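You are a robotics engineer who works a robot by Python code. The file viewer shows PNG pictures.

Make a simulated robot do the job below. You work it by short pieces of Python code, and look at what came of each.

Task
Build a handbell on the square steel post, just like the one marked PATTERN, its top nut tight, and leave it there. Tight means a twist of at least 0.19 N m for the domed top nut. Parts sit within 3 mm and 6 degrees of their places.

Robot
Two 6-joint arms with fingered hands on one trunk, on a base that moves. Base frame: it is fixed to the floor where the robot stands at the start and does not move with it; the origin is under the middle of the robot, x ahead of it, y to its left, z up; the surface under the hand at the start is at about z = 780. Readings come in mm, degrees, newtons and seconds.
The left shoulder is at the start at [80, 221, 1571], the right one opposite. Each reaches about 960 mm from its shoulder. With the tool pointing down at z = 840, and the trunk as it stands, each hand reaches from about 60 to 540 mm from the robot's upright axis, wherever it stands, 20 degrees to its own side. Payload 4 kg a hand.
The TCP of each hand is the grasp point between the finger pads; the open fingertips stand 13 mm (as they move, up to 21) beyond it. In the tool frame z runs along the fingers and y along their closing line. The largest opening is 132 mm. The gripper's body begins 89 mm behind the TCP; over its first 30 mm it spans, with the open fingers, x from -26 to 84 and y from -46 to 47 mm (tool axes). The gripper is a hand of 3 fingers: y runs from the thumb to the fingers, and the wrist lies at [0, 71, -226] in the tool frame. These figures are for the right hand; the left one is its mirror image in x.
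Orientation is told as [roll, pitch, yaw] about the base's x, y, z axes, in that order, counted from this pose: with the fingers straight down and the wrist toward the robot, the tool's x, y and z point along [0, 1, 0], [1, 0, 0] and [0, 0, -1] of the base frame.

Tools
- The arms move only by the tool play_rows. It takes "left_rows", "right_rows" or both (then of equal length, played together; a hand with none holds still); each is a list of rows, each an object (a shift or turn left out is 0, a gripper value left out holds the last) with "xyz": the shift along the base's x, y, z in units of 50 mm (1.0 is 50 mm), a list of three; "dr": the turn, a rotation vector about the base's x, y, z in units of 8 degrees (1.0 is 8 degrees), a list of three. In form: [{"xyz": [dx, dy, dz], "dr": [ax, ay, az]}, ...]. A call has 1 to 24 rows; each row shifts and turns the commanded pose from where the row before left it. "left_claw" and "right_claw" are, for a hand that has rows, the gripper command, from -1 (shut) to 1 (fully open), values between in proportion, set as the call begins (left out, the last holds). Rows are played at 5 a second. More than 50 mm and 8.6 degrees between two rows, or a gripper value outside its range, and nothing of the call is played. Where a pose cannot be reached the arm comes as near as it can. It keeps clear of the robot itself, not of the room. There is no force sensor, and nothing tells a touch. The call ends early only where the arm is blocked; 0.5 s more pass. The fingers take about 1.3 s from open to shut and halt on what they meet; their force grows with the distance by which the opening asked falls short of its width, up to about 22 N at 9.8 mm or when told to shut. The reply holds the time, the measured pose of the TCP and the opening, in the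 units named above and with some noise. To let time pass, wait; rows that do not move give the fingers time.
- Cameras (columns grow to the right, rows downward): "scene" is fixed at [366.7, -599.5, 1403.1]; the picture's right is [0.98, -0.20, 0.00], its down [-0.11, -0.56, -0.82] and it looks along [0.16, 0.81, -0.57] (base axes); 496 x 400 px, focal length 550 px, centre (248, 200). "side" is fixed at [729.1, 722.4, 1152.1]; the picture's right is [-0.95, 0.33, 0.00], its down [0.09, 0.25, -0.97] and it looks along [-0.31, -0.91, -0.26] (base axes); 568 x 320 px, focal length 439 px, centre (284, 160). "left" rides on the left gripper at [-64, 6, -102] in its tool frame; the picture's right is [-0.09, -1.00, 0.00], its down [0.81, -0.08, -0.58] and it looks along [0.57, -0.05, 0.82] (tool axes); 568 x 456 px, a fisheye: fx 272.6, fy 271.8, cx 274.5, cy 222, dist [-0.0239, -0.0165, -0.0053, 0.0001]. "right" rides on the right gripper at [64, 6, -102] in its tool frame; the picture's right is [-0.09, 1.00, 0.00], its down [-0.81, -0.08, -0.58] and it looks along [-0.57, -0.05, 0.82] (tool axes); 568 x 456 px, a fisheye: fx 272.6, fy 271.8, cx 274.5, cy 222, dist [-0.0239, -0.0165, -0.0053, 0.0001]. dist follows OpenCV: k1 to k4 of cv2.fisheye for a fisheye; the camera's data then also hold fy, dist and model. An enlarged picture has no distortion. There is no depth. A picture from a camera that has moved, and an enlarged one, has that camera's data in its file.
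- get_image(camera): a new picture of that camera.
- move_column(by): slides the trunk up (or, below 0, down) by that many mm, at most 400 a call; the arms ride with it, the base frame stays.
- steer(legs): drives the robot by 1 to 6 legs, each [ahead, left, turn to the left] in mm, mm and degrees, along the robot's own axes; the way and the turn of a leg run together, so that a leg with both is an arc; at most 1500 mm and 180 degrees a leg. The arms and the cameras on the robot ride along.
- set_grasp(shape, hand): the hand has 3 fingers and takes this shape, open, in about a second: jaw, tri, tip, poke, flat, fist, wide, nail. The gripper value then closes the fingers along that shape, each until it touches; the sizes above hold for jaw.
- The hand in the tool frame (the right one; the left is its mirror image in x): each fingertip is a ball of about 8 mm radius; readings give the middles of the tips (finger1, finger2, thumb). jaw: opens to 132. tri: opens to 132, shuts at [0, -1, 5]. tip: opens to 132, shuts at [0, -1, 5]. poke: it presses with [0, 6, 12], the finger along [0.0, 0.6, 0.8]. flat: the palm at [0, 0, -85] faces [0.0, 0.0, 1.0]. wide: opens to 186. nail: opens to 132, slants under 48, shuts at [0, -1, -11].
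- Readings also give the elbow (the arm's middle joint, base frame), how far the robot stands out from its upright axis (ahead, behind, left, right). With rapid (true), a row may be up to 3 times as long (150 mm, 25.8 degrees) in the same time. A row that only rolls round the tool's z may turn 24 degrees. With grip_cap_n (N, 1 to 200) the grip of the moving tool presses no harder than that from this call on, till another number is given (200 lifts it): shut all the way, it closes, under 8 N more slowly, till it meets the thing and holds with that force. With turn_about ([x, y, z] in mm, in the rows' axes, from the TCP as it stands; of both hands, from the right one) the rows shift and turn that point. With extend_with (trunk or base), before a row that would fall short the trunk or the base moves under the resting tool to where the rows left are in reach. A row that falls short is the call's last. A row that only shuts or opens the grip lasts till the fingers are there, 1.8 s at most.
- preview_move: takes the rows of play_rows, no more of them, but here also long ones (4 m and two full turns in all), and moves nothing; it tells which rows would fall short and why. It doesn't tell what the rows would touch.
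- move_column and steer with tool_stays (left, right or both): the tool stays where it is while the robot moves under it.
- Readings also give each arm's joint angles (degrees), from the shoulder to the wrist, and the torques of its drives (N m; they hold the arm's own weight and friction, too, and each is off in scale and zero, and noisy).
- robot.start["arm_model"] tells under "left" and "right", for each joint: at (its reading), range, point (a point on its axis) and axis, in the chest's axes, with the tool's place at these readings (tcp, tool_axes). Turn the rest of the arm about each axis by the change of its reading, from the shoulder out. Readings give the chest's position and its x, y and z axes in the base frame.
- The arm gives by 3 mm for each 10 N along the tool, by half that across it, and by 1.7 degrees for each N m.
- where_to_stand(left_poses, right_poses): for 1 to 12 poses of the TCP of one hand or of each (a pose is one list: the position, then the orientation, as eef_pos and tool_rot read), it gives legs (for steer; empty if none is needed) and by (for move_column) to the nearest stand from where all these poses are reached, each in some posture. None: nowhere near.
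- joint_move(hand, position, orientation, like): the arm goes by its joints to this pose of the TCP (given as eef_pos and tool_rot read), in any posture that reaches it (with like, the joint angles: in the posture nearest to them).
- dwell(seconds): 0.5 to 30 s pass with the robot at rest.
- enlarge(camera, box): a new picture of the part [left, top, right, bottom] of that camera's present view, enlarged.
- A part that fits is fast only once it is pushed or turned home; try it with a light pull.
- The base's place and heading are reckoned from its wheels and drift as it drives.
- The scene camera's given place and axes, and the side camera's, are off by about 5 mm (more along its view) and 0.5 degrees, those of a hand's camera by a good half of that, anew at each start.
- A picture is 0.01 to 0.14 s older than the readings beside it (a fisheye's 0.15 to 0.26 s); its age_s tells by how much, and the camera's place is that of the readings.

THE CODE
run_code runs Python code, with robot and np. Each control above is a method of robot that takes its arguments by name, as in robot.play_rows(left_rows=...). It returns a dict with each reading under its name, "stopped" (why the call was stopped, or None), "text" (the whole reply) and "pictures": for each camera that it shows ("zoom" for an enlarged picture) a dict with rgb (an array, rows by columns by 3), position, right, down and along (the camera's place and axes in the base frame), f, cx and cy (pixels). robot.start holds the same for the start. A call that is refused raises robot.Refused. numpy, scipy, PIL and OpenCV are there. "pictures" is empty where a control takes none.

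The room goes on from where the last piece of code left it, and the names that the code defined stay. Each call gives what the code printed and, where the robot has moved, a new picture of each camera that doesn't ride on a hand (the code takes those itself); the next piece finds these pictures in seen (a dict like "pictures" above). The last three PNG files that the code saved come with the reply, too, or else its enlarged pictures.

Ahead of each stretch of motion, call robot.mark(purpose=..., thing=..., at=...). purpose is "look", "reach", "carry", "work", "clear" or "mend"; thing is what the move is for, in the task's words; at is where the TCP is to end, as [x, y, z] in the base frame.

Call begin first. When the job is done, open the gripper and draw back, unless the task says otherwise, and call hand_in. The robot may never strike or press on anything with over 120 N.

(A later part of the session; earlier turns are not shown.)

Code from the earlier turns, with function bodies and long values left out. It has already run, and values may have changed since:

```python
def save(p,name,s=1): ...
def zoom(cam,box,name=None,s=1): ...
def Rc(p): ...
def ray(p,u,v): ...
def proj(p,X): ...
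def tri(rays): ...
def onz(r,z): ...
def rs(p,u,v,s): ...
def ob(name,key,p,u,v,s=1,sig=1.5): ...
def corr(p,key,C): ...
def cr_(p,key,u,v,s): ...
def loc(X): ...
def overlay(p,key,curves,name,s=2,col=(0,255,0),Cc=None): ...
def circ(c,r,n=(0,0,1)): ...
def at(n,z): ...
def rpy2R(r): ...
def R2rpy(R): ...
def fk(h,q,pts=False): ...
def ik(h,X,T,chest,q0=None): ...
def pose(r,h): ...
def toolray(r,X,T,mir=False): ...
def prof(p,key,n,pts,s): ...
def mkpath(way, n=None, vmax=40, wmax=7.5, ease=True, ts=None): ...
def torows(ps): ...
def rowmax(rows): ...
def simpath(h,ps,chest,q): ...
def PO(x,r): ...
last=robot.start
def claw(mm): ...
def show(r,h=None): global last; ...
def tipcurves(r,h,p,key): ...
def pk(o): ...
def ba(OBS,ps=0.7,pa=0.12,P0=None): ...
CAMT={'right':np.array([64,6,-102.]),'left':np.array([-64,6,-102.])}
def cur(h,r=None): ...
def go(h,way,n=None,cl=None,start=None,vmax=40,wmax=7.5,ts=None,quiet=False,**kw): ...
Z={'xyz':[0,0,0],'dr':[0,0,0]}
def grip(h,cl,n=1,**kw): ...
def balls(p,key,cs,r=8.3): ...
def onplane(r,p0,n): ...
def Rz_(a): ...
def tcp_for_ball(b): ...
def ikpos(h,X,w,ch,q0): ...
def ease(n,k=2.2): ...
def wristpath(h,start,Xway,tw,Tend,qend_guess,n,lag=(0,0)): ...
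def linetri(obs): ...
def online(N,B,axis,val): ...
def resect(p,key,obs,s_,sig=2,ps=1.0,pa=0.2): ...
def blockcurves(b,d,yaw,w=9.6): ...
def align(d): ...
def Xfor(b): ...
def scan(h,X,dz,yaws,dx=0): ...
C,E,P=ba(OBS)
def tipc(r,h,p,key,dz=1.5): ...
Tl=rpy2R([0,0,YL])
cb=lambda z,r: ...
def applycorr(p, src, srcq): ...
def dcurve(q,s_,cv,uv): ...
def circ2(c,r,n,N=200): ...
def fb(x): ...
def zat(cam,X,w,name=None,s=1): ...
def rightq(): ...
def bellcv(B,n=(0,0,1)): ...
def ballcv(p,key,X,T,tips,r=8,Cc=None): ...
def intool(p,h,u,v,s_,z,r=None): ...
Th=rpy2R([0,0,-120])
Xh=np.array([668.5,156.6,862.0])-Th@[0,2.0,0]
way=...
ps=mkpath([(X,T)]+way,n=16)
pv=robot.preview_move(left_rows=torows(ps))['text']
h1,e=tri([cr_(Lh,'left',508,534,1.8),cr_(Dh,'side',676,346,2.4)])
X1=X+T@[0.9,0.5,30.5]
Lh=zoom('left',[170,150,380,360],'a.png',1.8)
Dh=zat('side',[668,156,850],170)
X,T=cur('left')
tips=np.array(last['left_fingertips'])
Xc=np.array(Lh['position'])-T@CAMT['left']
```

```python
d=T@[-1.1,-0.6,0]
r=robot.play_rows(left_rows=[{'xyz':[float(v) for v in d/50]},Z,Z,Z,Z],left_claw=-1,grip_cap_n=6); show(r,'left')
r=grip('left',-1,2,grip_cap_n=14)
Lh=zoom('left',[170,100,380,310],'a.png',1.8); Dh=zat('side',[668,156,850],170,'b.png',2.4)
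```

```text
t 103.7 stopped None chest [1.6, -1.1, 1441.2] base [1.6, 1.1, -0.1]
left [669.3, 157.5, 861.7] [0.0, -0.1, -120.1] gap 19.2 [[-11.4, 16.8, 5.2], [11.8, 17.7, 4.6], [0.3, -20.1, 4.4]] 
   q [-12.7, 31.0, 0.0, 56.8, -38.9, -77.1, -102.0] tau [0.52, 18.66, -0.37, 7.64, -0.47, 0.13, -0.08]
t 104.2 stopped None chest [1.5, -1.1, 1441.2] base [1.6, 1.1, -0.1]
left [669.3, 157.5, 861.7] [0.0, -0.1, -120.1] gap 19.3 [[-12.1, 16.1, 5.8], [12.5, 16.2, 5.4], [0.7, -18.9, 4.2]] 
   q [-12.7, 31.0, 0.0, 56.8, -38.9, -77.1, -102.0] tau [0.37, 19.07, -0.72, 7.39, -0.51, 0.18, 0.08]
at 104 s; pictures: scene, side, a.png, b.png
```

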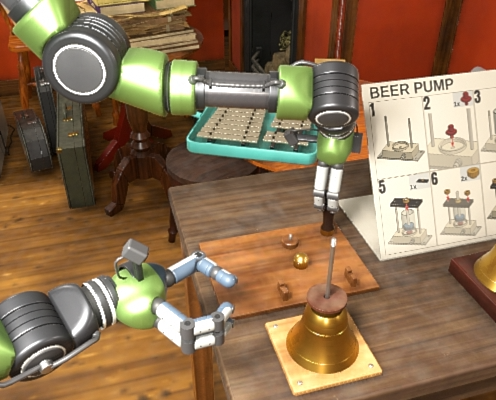

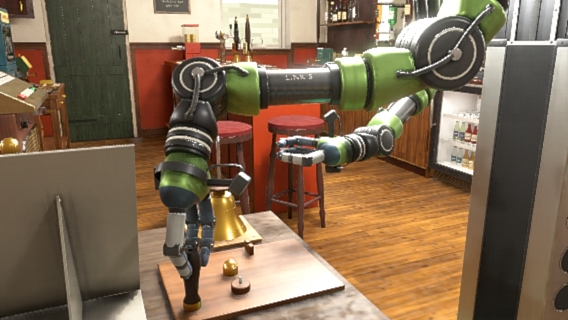

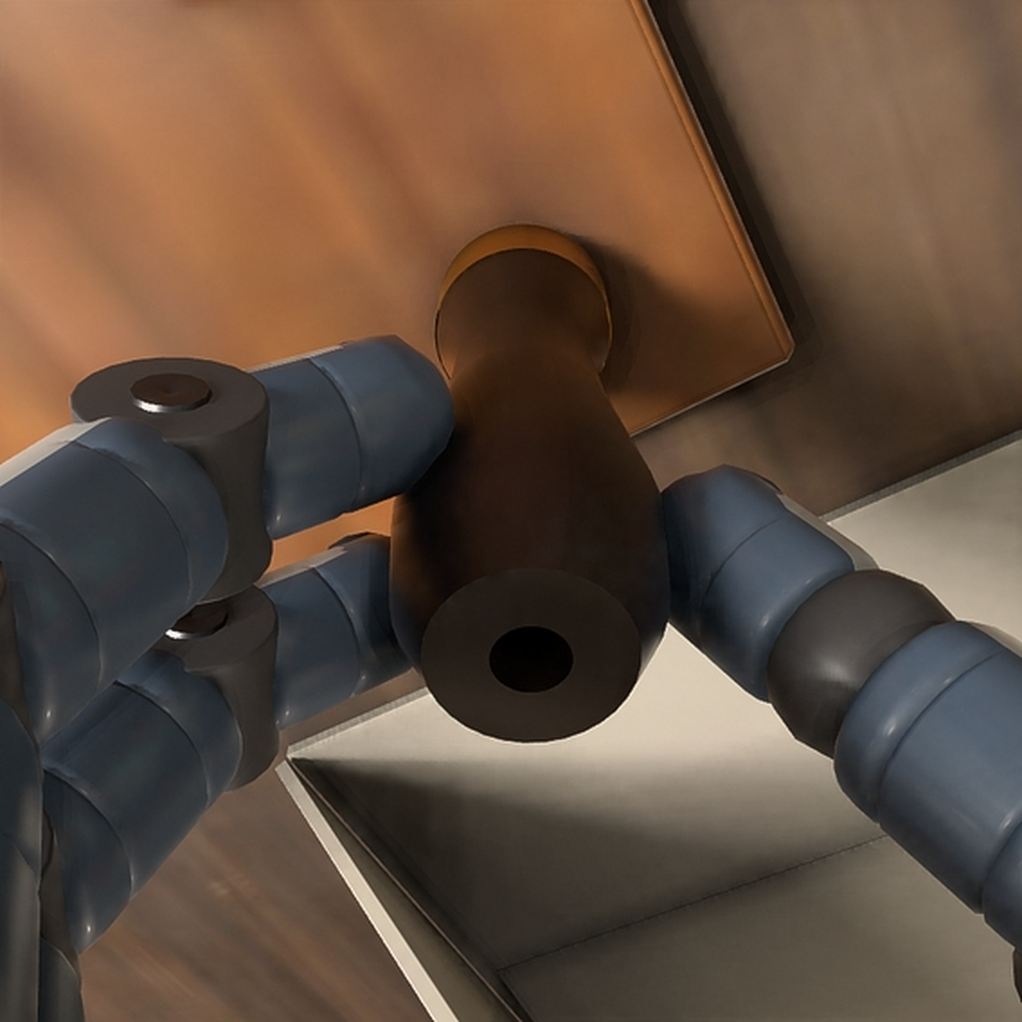

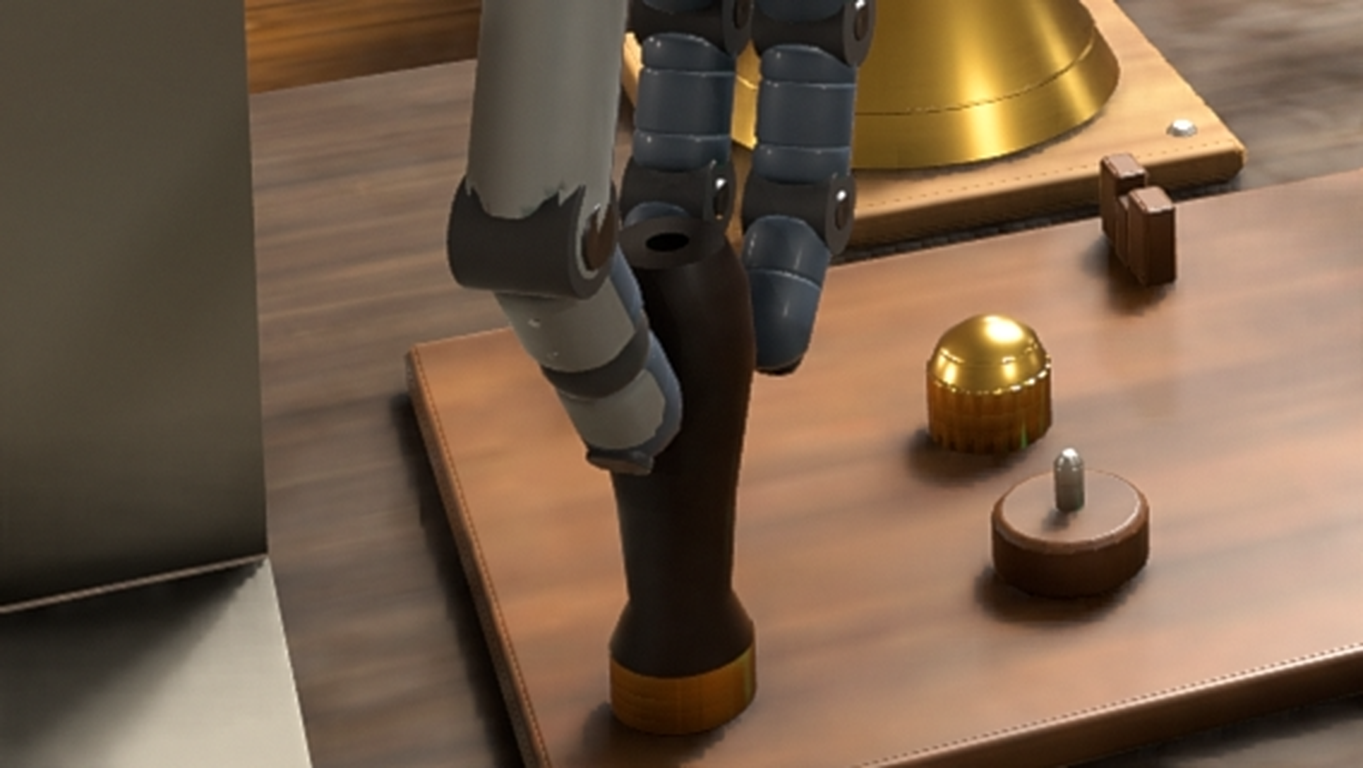

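```python
X,T=cur('left')
robot.mark(purpose='carry',thing='handle',at=[581.0,-92.0,957.0])
Xa=np.r_[P['rt'][:2],0]-Tl@[0.5,0.5,0]
way=[(X+[0,0,35],T),(np.array([650,125,965.]),rpy2R([0,0,-125])),(np.array([612,20,1055.]),rpy2R([0,0,-136])),(np.array([587,-65,1074.]),rpy2R([0,0,-144])),(Xa+[0,0,1068],Tl)]
ps=mkpath([(X,T)]+way,n=17,ts=[0,1.8,4.2,8,10.6,12.2]); print(np.array([p[0] for p in ps]).round(0)); print(rowmax(torows(ps)))
pv=robot.preview_move(left_rows=torows(ps))['text']; print(pv)
if pv.startswith('every row'):
    r=robot.play_rows(left_rows=torows(ps)); show(r,'left')
    Dh=zat('side',[580,-94,1028],130,'b.png',2.4); Sh=zat('scene',[580,-94,1025],110,'c.png',2.4); Rh=zat('right',[580,-94,1028],150,'a.png',2)
    print(cur('left')[0])
```

```text
[[ 669.  157.  861.]
 [ 669.  157.  866.]
 [ 669.  157.  877.]
 [ 669.  157.  894.]
 [ 667.  153.  915.]
 [ 659.  141.  939.]
 [ 651.  126.  963.]
 [ 643.  110.  985.]
 [ 635.   89. 1007.]
 [ 627.   65. 1028.]
 [ 619.   40. 1046.]
 [ 610.   15. 1057.]
 [ 602.  -13. 1065.]
 [ 593.  -42. 1071.]
 [ 587.  -65. 1074.]
 [ 583.  -81. 1073.]
 [ 581.  -90. 1070.]
 [ 580.  -93. 1068.]]
(np.float64(32.93811225251391), np.float64(2.4874884151992593), 17)
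every row is in reach
left fingertips at the last pose, as now bent (base frame): [[561.0, -91.0, 1062.0], [575.0, -111.0, 1063.0], [596.0, -81.0, 1064.0]]
t 108.9 stopped None chest [1.4, -1.0, 1440.6] base [1.6, 1.1, -0.1]
left [580.6, -91.5, 1068.3] [-0.2, 0.0, -144.6] gap 19.2 [[-11.7, 16.2, 4.8], [12.5, 16.2, 5.4], [0.7, -18.9, 4.2]] 
   q [-38.6, 35.4, 0.0, 84.4, -39.4, -103.0, -121.1] tau [0.03, 19.94, -0.04, 6.51, -0.43, 0.43, -0.03]
[ 579.93  -90.85 1068.39]
at 109 s; pictures: scene, side, b.png, c.png, a.png
```

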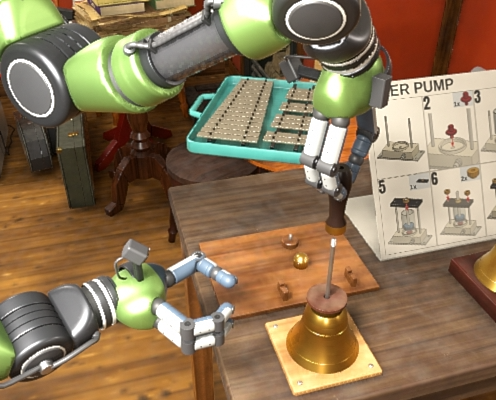

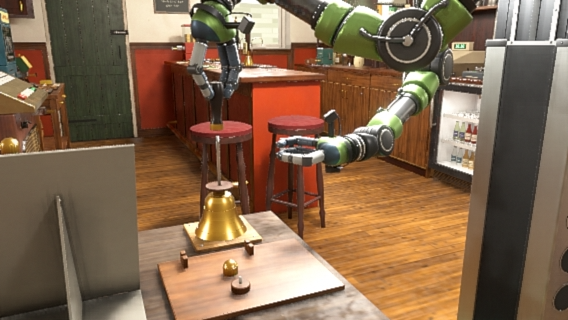

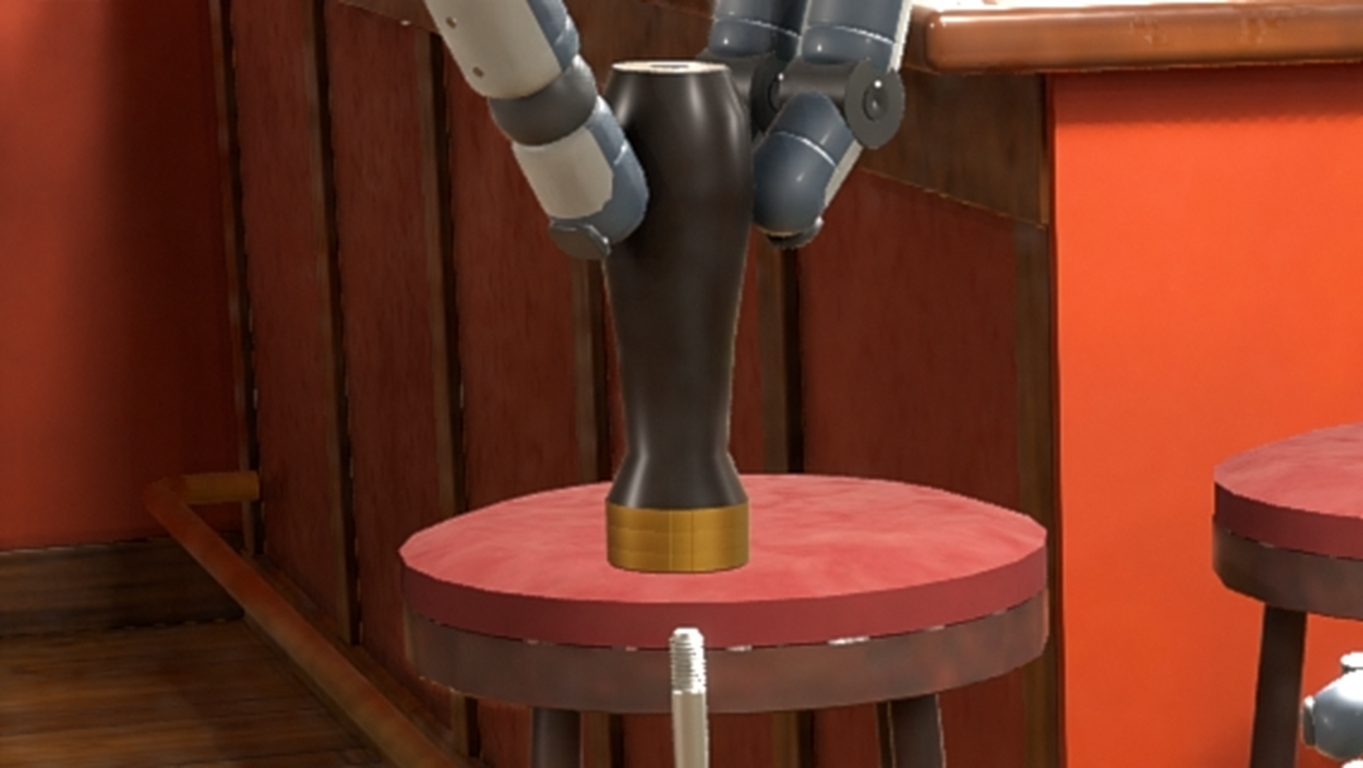

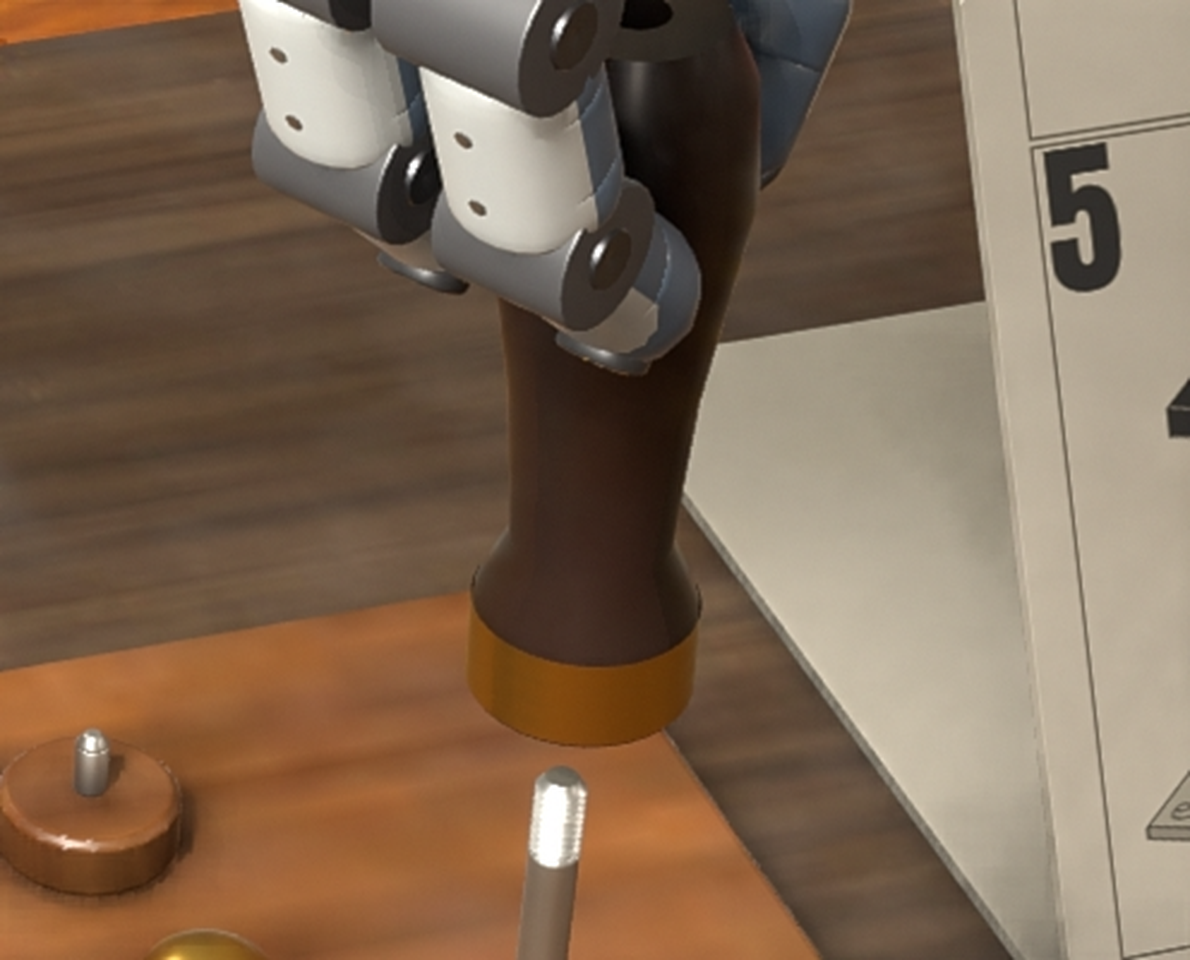

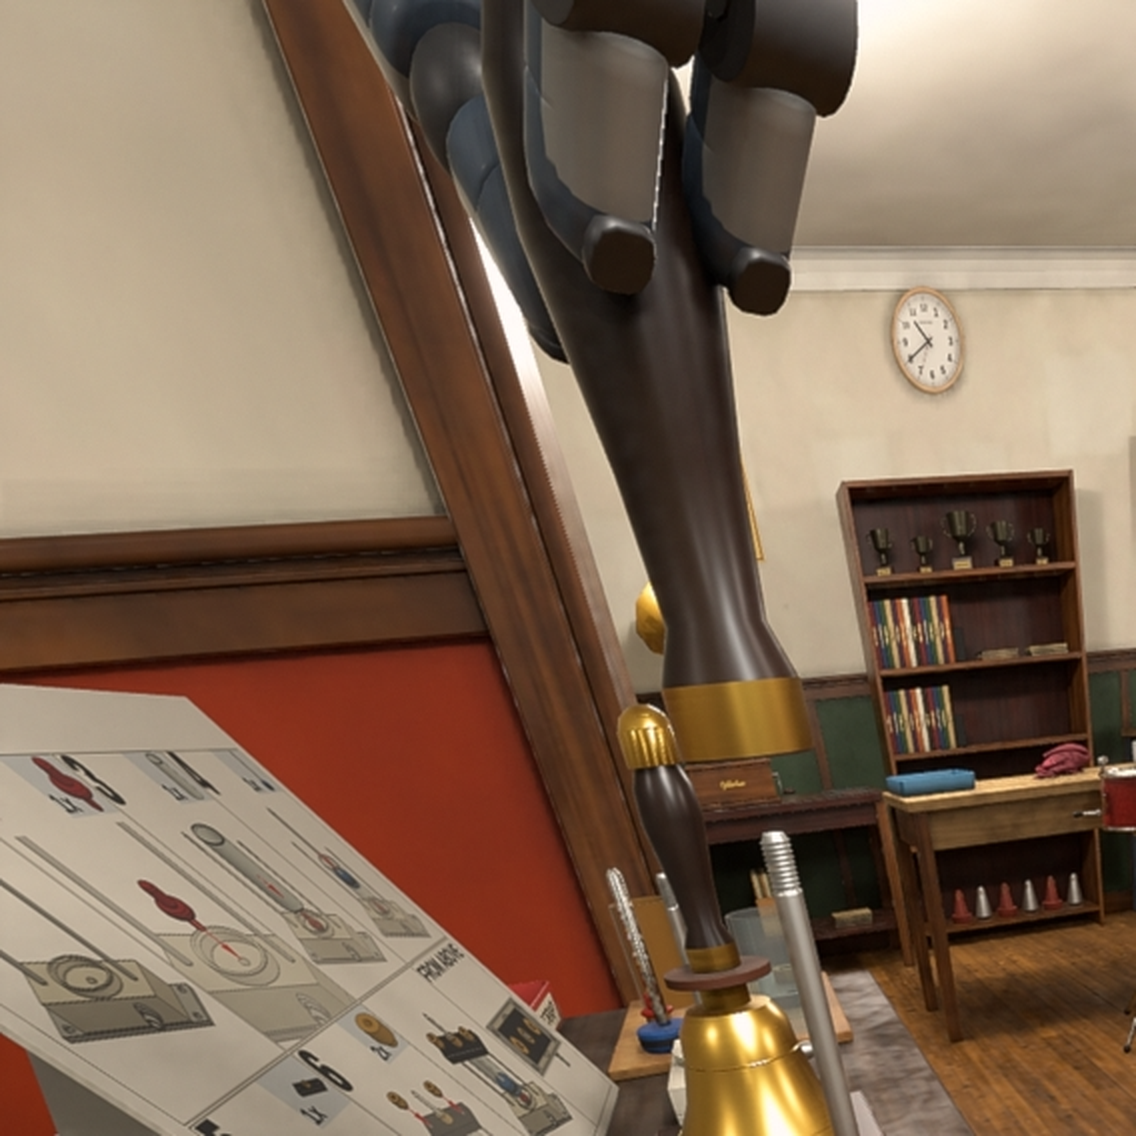

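```python
hb,e1=tri([cr_(Dh,'side',678,560,2.4),cr_(Sh,'scene',579,676,2.4),cr_(Rh,'right',747,753,2)])
t1,e2=tri([cr_(Dh,'side',686,630,2.4),cr_(Sh,'scene',562,778,2.4),cr_(Rh,'right',773,833,2)])
ht,e3=tri([cr_(Dh,'side',669,67,2.4),cr_(Sh,'scene',644,12,2.4)])
print(hb,e1,t1,e2,ht,e3)
N,B_,dd=linetri([(Dh,'side',[(678,560),(669,67)],2.4),(Rh,'right',[(747,753),(654,400)],2),(Sh,'scene',[(579,676),(644,12)],2.4)])
dd=dd*np.sign(dd[2]); print(dd,np.degrees(dd[:2]),online(N,B_,2,hb[2]),online(N,B_,2,ht[2]))
N2,B2,d2=linetri([(Dh,'side',[(686,630),(691,765)],2.4),(Rh,'right',[(773,833),(846,1130)],2)]); print(np.degrees(d2[:2]/d2[2]),online(N2,B2,2,983))
cv=[circ(hb,12.5,dd),circ(hb+dd*11,12.5,dd),circ(ht,9.7,dd),[hb,hb+dd*88],[P['rb'],t1],circ(hb+dd*68,14.1,dd),circ(hb+dd*24,9,dd)]
overlay(Dh,'side',cv,'b.png',2.4); overlay(Sh,'scene',cv,'c.png',2.4); overlay(Rh,'right',cv,'a.png',2)
```

```text
[581.44 -92.08 996.41] [0.27 0.1  0.34] [580.2  -93.41 983.05] [0.43 0.06 0.47] [ 579.77  -92.93 1084.47] [0.29 0.29]
[-0.01  0.02  1.  ] [-0.68  0.88] (array([581.43, -92.09, 996.41]), array([ 0.01, -0.  ,  0.01])) (array([ 580.39,  -90.74, 1084.47]), array([-0.5 ,  0.11, -0.53]))
[-0.08  0.05] (array([580.25, -93.35, 983.  ]), array([0., 0.]))
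at 109 s; pictures: b.png, c.png, a.png
```

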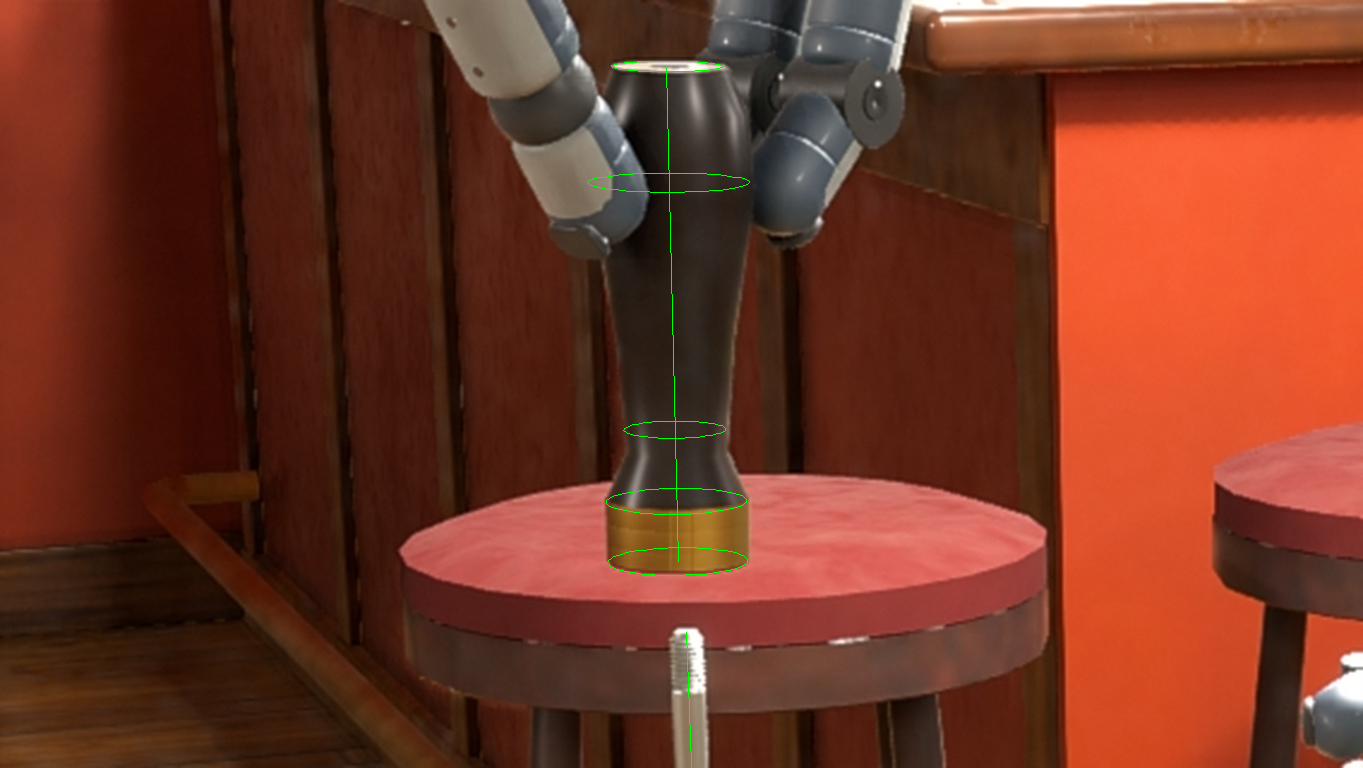

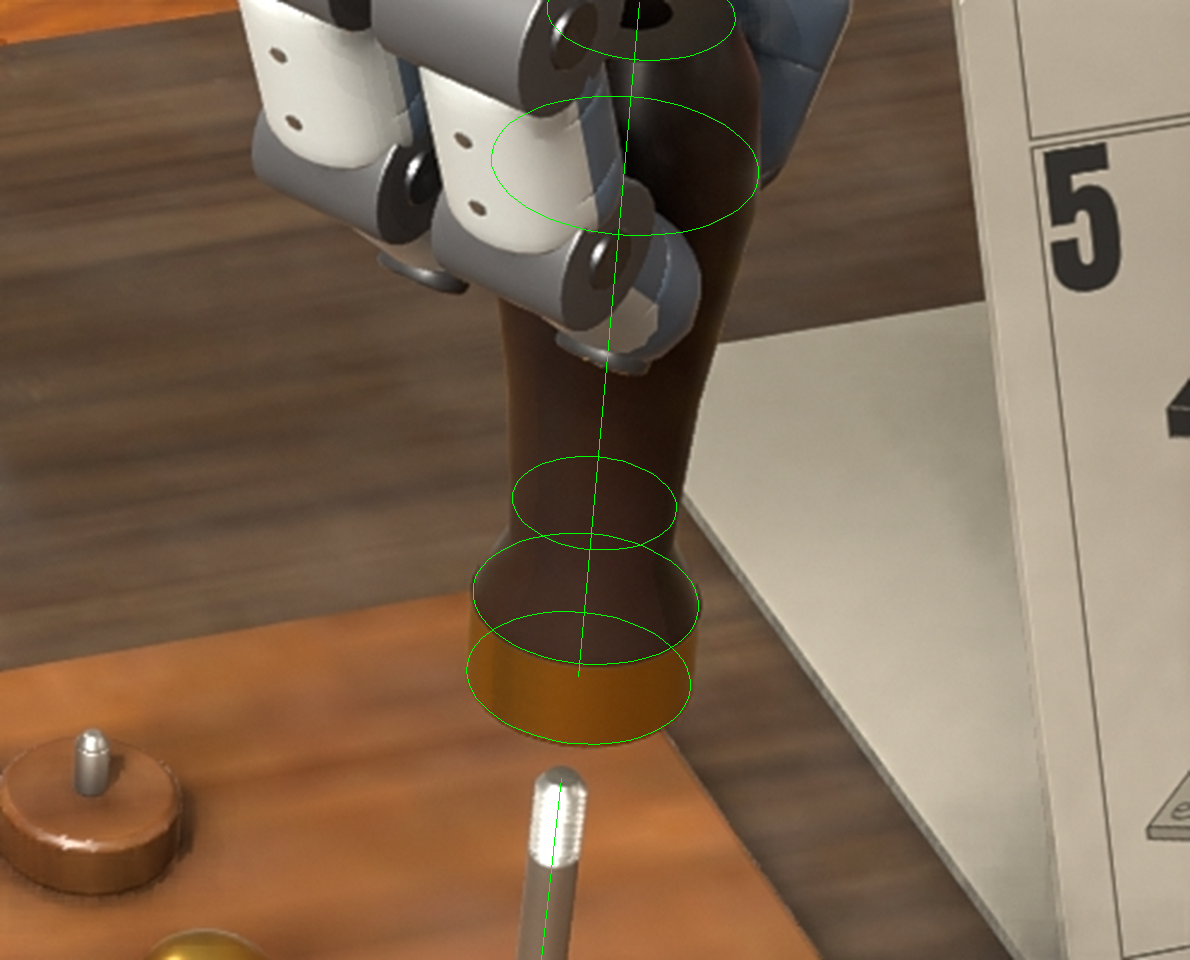

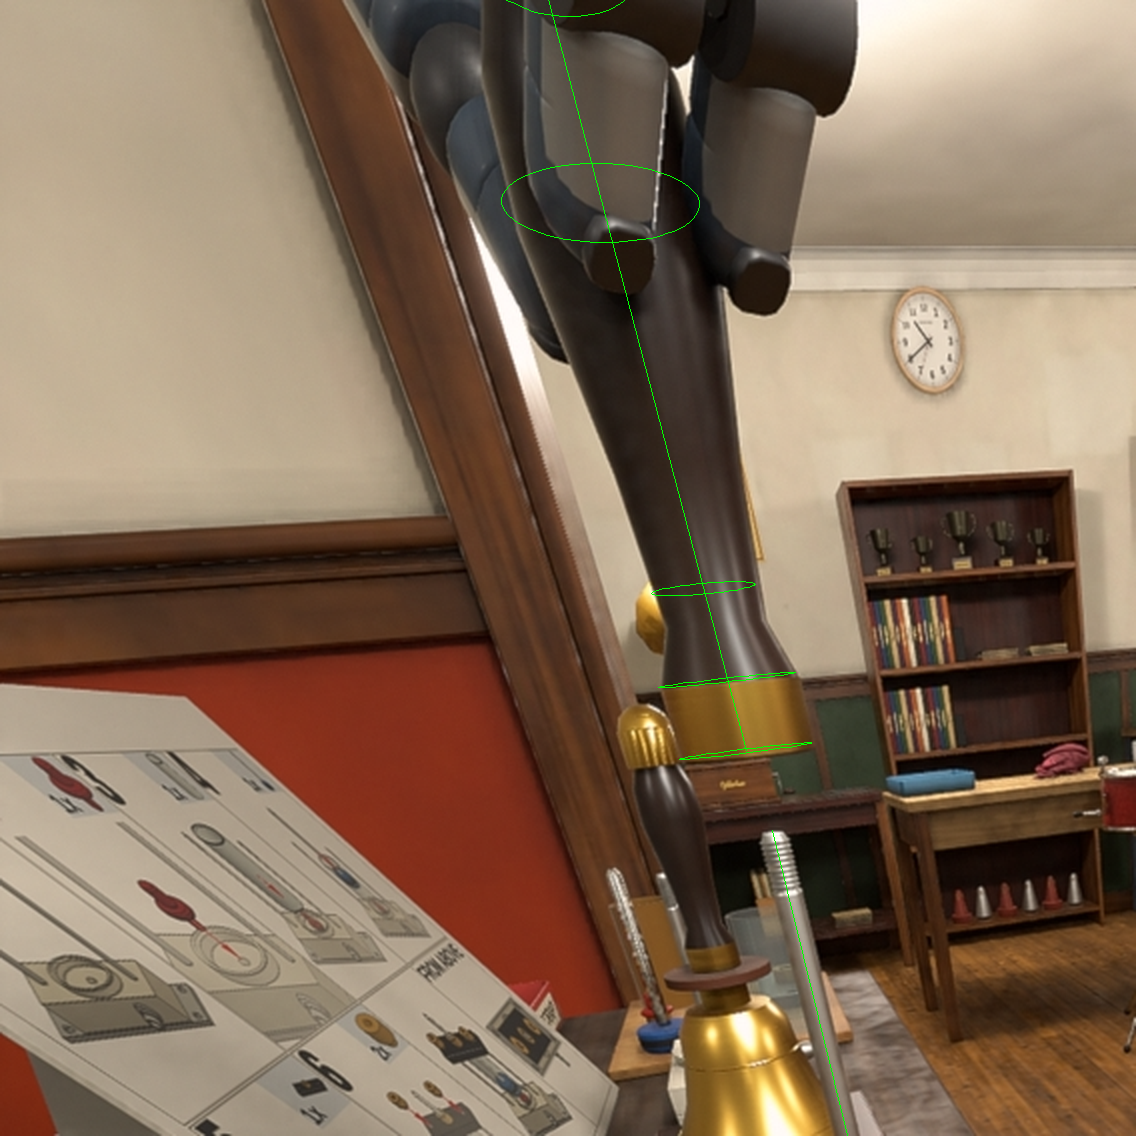

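```python
X,T=cur('left')
dh=np.array([np.radians(-0.7),np.radians(0.55),1]); A=align(dh)
tgt=np.array([t1[0],t1[1]+0.05,t1[2]+3.5])
X1=tgt+A@(X-hb); T1=A@T; print(X1-X,R2rpy(T1))
r=go('left',[(X1,T1)],n=3,start=(X,T))
Dh=zat('side',[580,-94,990],95,'b.png',2.4); Sh=zat('scene',[580,-94,990],80,'c.png',2.4); Rh=zat('right',[580,-94,990],80,'a.png',1.8)
```

```text
[-0.36 -1.97 -9.85] [  -1.05   -0.25 -144.6 ]
(np.float64(5.54356977586636), np.float64(0.4911189323795613), 3)
t 109.9 stopped None chest [1.5, -1.1, 1440.6] base [1.6, 1.1, -0.1]
left [581.3, -93.9, 1057.5] [-0.8, 0.0, -144.6] gap 19.2 [[-11.7, 16.2, 4.8], [12.5, 16.2, 5.4], [0.7, -18.9, 4.2]] 
   q [-38.8, 35.5, 0.0, 82.5, -39.5, -102.2, -120.3] tau [0.29, 19.16, -0.85, 6.54, -0.39, 0.38, -0.05]
at 110 s; pictures: scene, side, b.png, c.png, a.png
```

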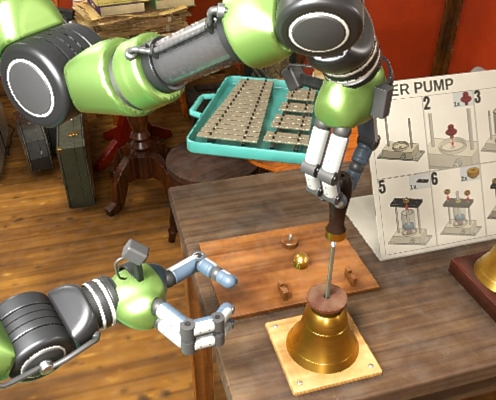

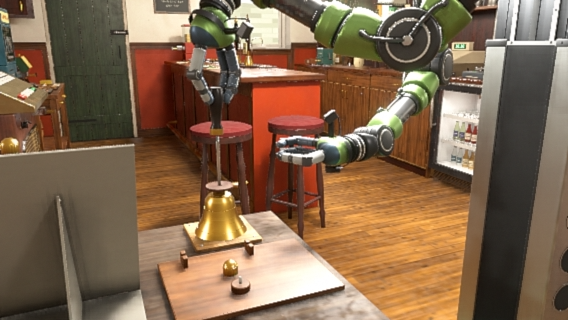

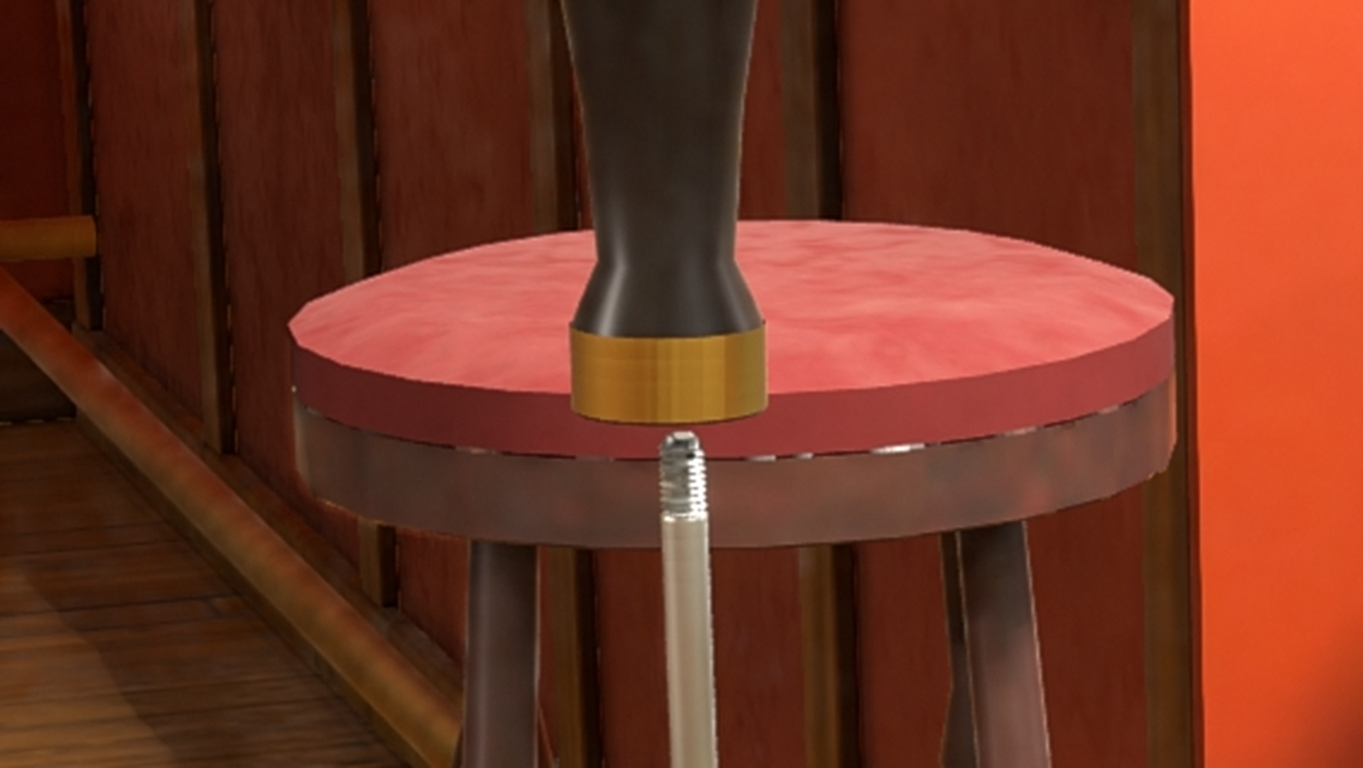

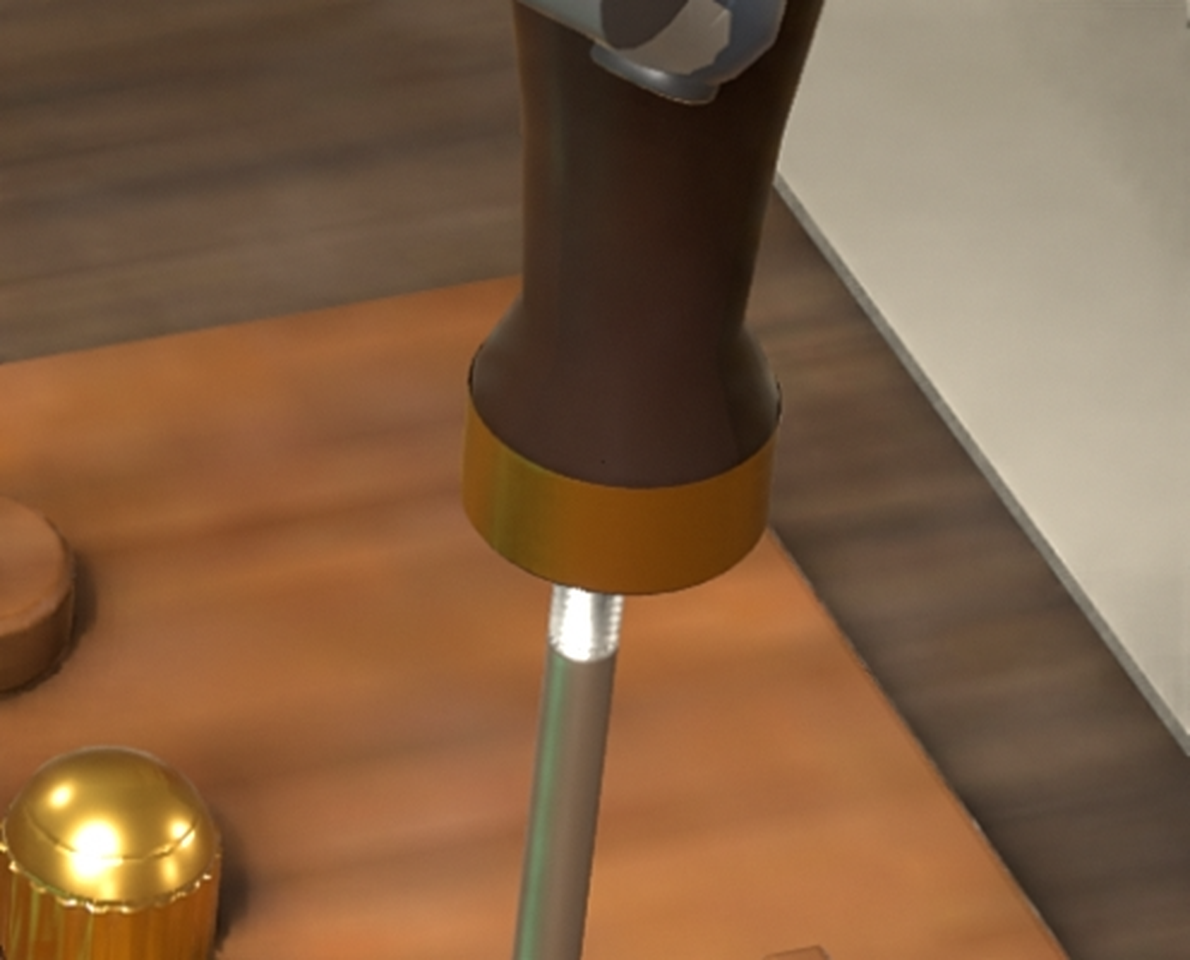

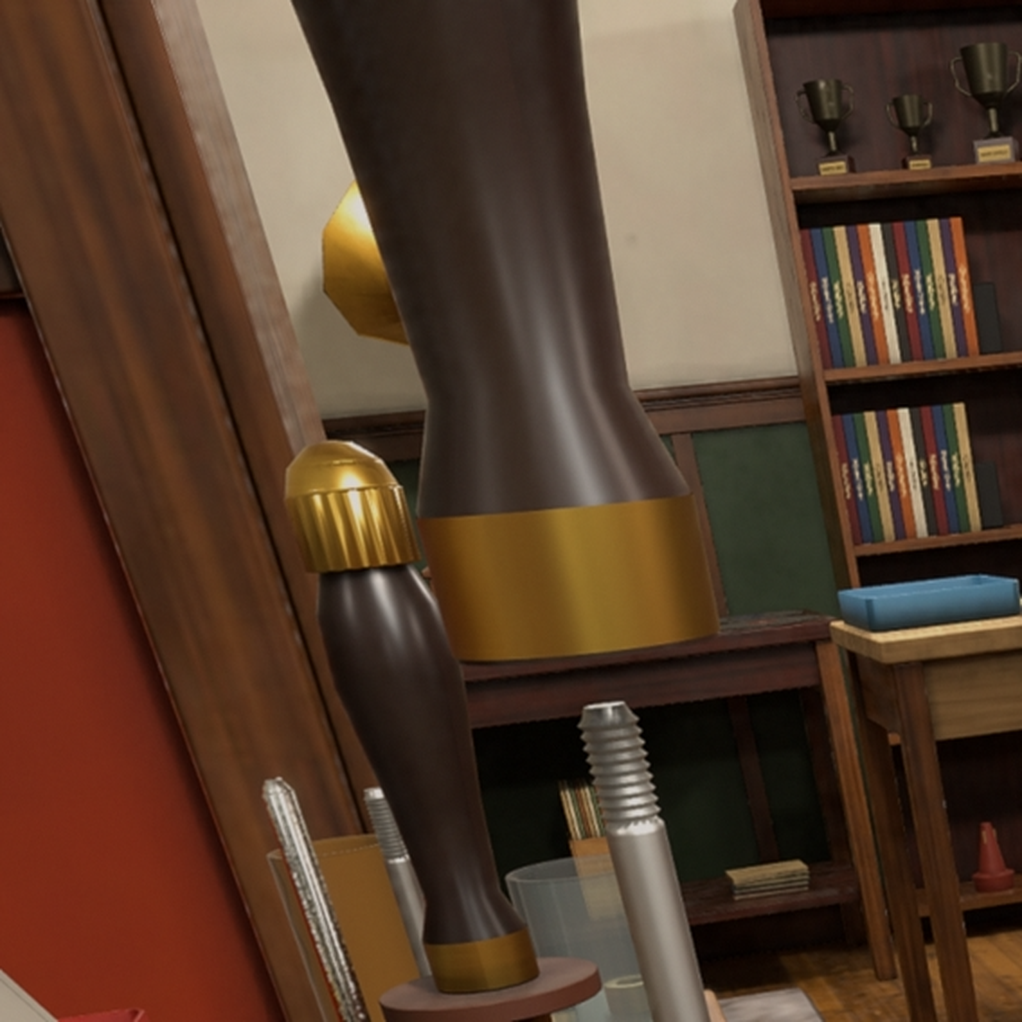

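```python
hb,e1=tri([cr_(Dh,'side',670,404,2.4),cr_(Rh,'right',587,642,1.8)])
t1,e2=tri([cr_(Dh,'side',680,434,2.4),cr_(Rh,'right',604,705,1.8)]); print(hb-t1)
d=t1-hb
rows=[{'xyz':[d[0]*0.8/50,d[1]/50,-0.8/50]},{'xyz':[d[0]*0.2/50,0,-1.7/50]},{'xyz':[0,0,-2.5/50]},{'xyz':[0,0,-3/50]},{'xyz':[0,0,-4/50]}]
r=robot.play_rows(left_rows=rows); show(r,'left')
Dh=zat('side',[580,-94,1010],130); Rh=zat('right',[580,-94,1000],130)
hb2=np.array([t1[0],t1[1],hb[2]-12])
def hcv(b,d=(0,0,1)):
    d=np.array(d,float); return [circ(b,12.5,d),circ(b+d*11,12.5,d),circ(b+d*88,9.7,d),[b-d*60,b+d*88],circ(b+d*68,14.1,d),circ(b+d*24,9,d)]
overlay(Dh,'side',hcv(hb2),'b.png',2.4); overlay(Rh,'right',hcv(hb2),'a.png',1.8)
```

```text
[1.29 0.33 4.71]
t 111.4 stopped None chest [1.4, -1.0, 1440.6] base [1.6, 1.1, -0.1]
left [579.1, -93.6, 1046.9] [-0.9, 0.0, -144.6] gap 19.2 [[-11.7, 16.2, 4.8], [12.5, 16.2, 5.4], [0.7, -18.9, 4.2]] 
   q [-39.0, 34.8, 0.0, 81.6, -39.3, -101.1, -119.2] tau [0.52, 18.79, -0.51, 6.71, -0.45, 0.29, 0.01]
at 111 s; pictures: scene, side, b.png, a.png
```

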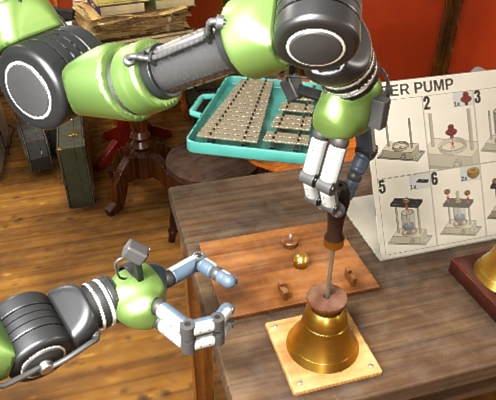

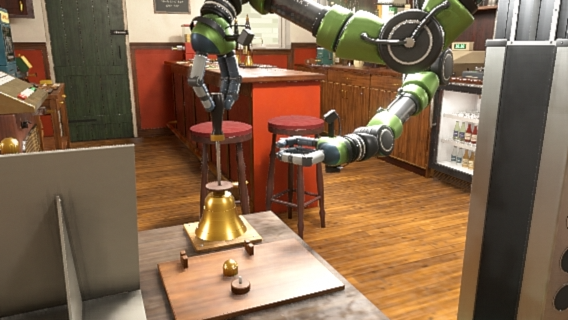

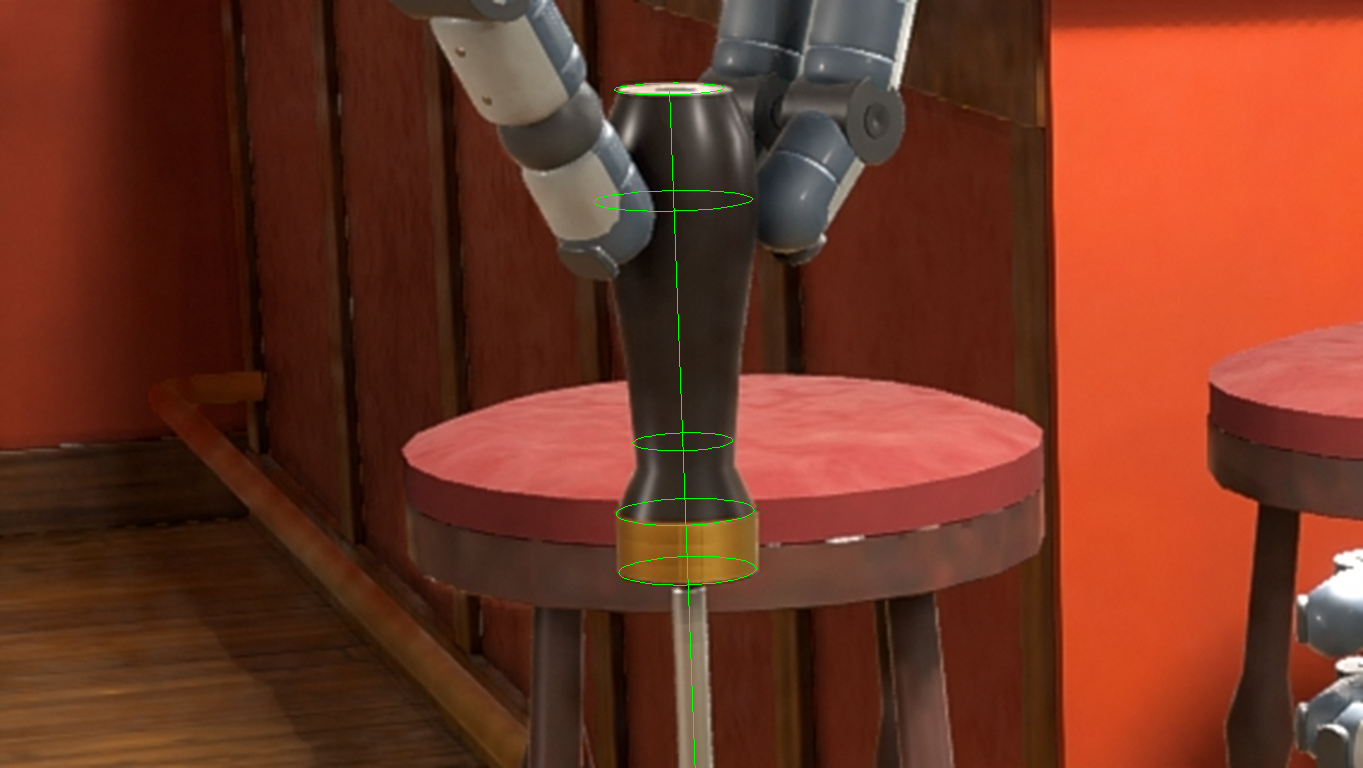

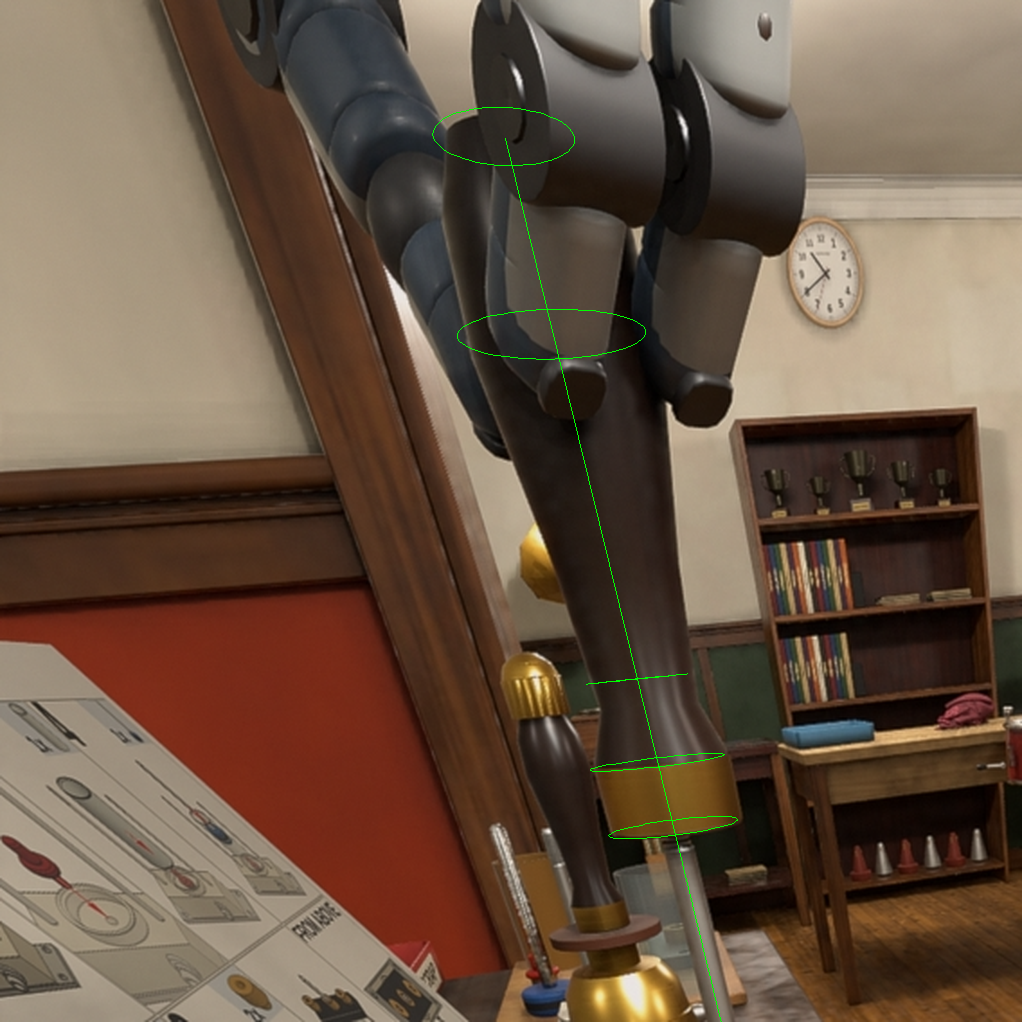

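```python
X,T=cur('left')
X1=X+[0.5,0.8,-90.3]
r=go('left',[(X+[0.5,0.8,-30],T),(X1,T)],n=10,start=(X,T))
Dh=zat('side',[580,-94,930],140); Rh=zat('right',[580,-94,935],150); Lh=zoom('left',[200,170,350,320],'c.png',1.4)
hb2=np.array([580.2,-93.5,884.8])
overlay(Dh,'side',hcv(hb2),'b.png',2.4); overlay(Rh,'right',hcv(hb2),'a.png',1.8)
```

```text
(np.float64(11.163950098874238), np.float64(0.0), 10)
t 113.7 stopped None chest [1.4, -0.9, 1440.6] base [1.6, 1.1, -0.1]
left [580.2, -93.7, 956.7] [-0.8, 0.0, -144.6] gap 19.2 [[-11.7, 16.2, 4.8], [12.5, 16.2, 5.4], [0.7, -18.9, 4.2]] 
   q [-38.9, 31.2, 0.0, 72.3, -38.5, -91.1, -111.2] tau [-0.62, 18.35, -0.68, 6.34, -0.3, 0.28, 0.09]
at 114 s; pictures: scene, side, c.png, b.png, a.png
```

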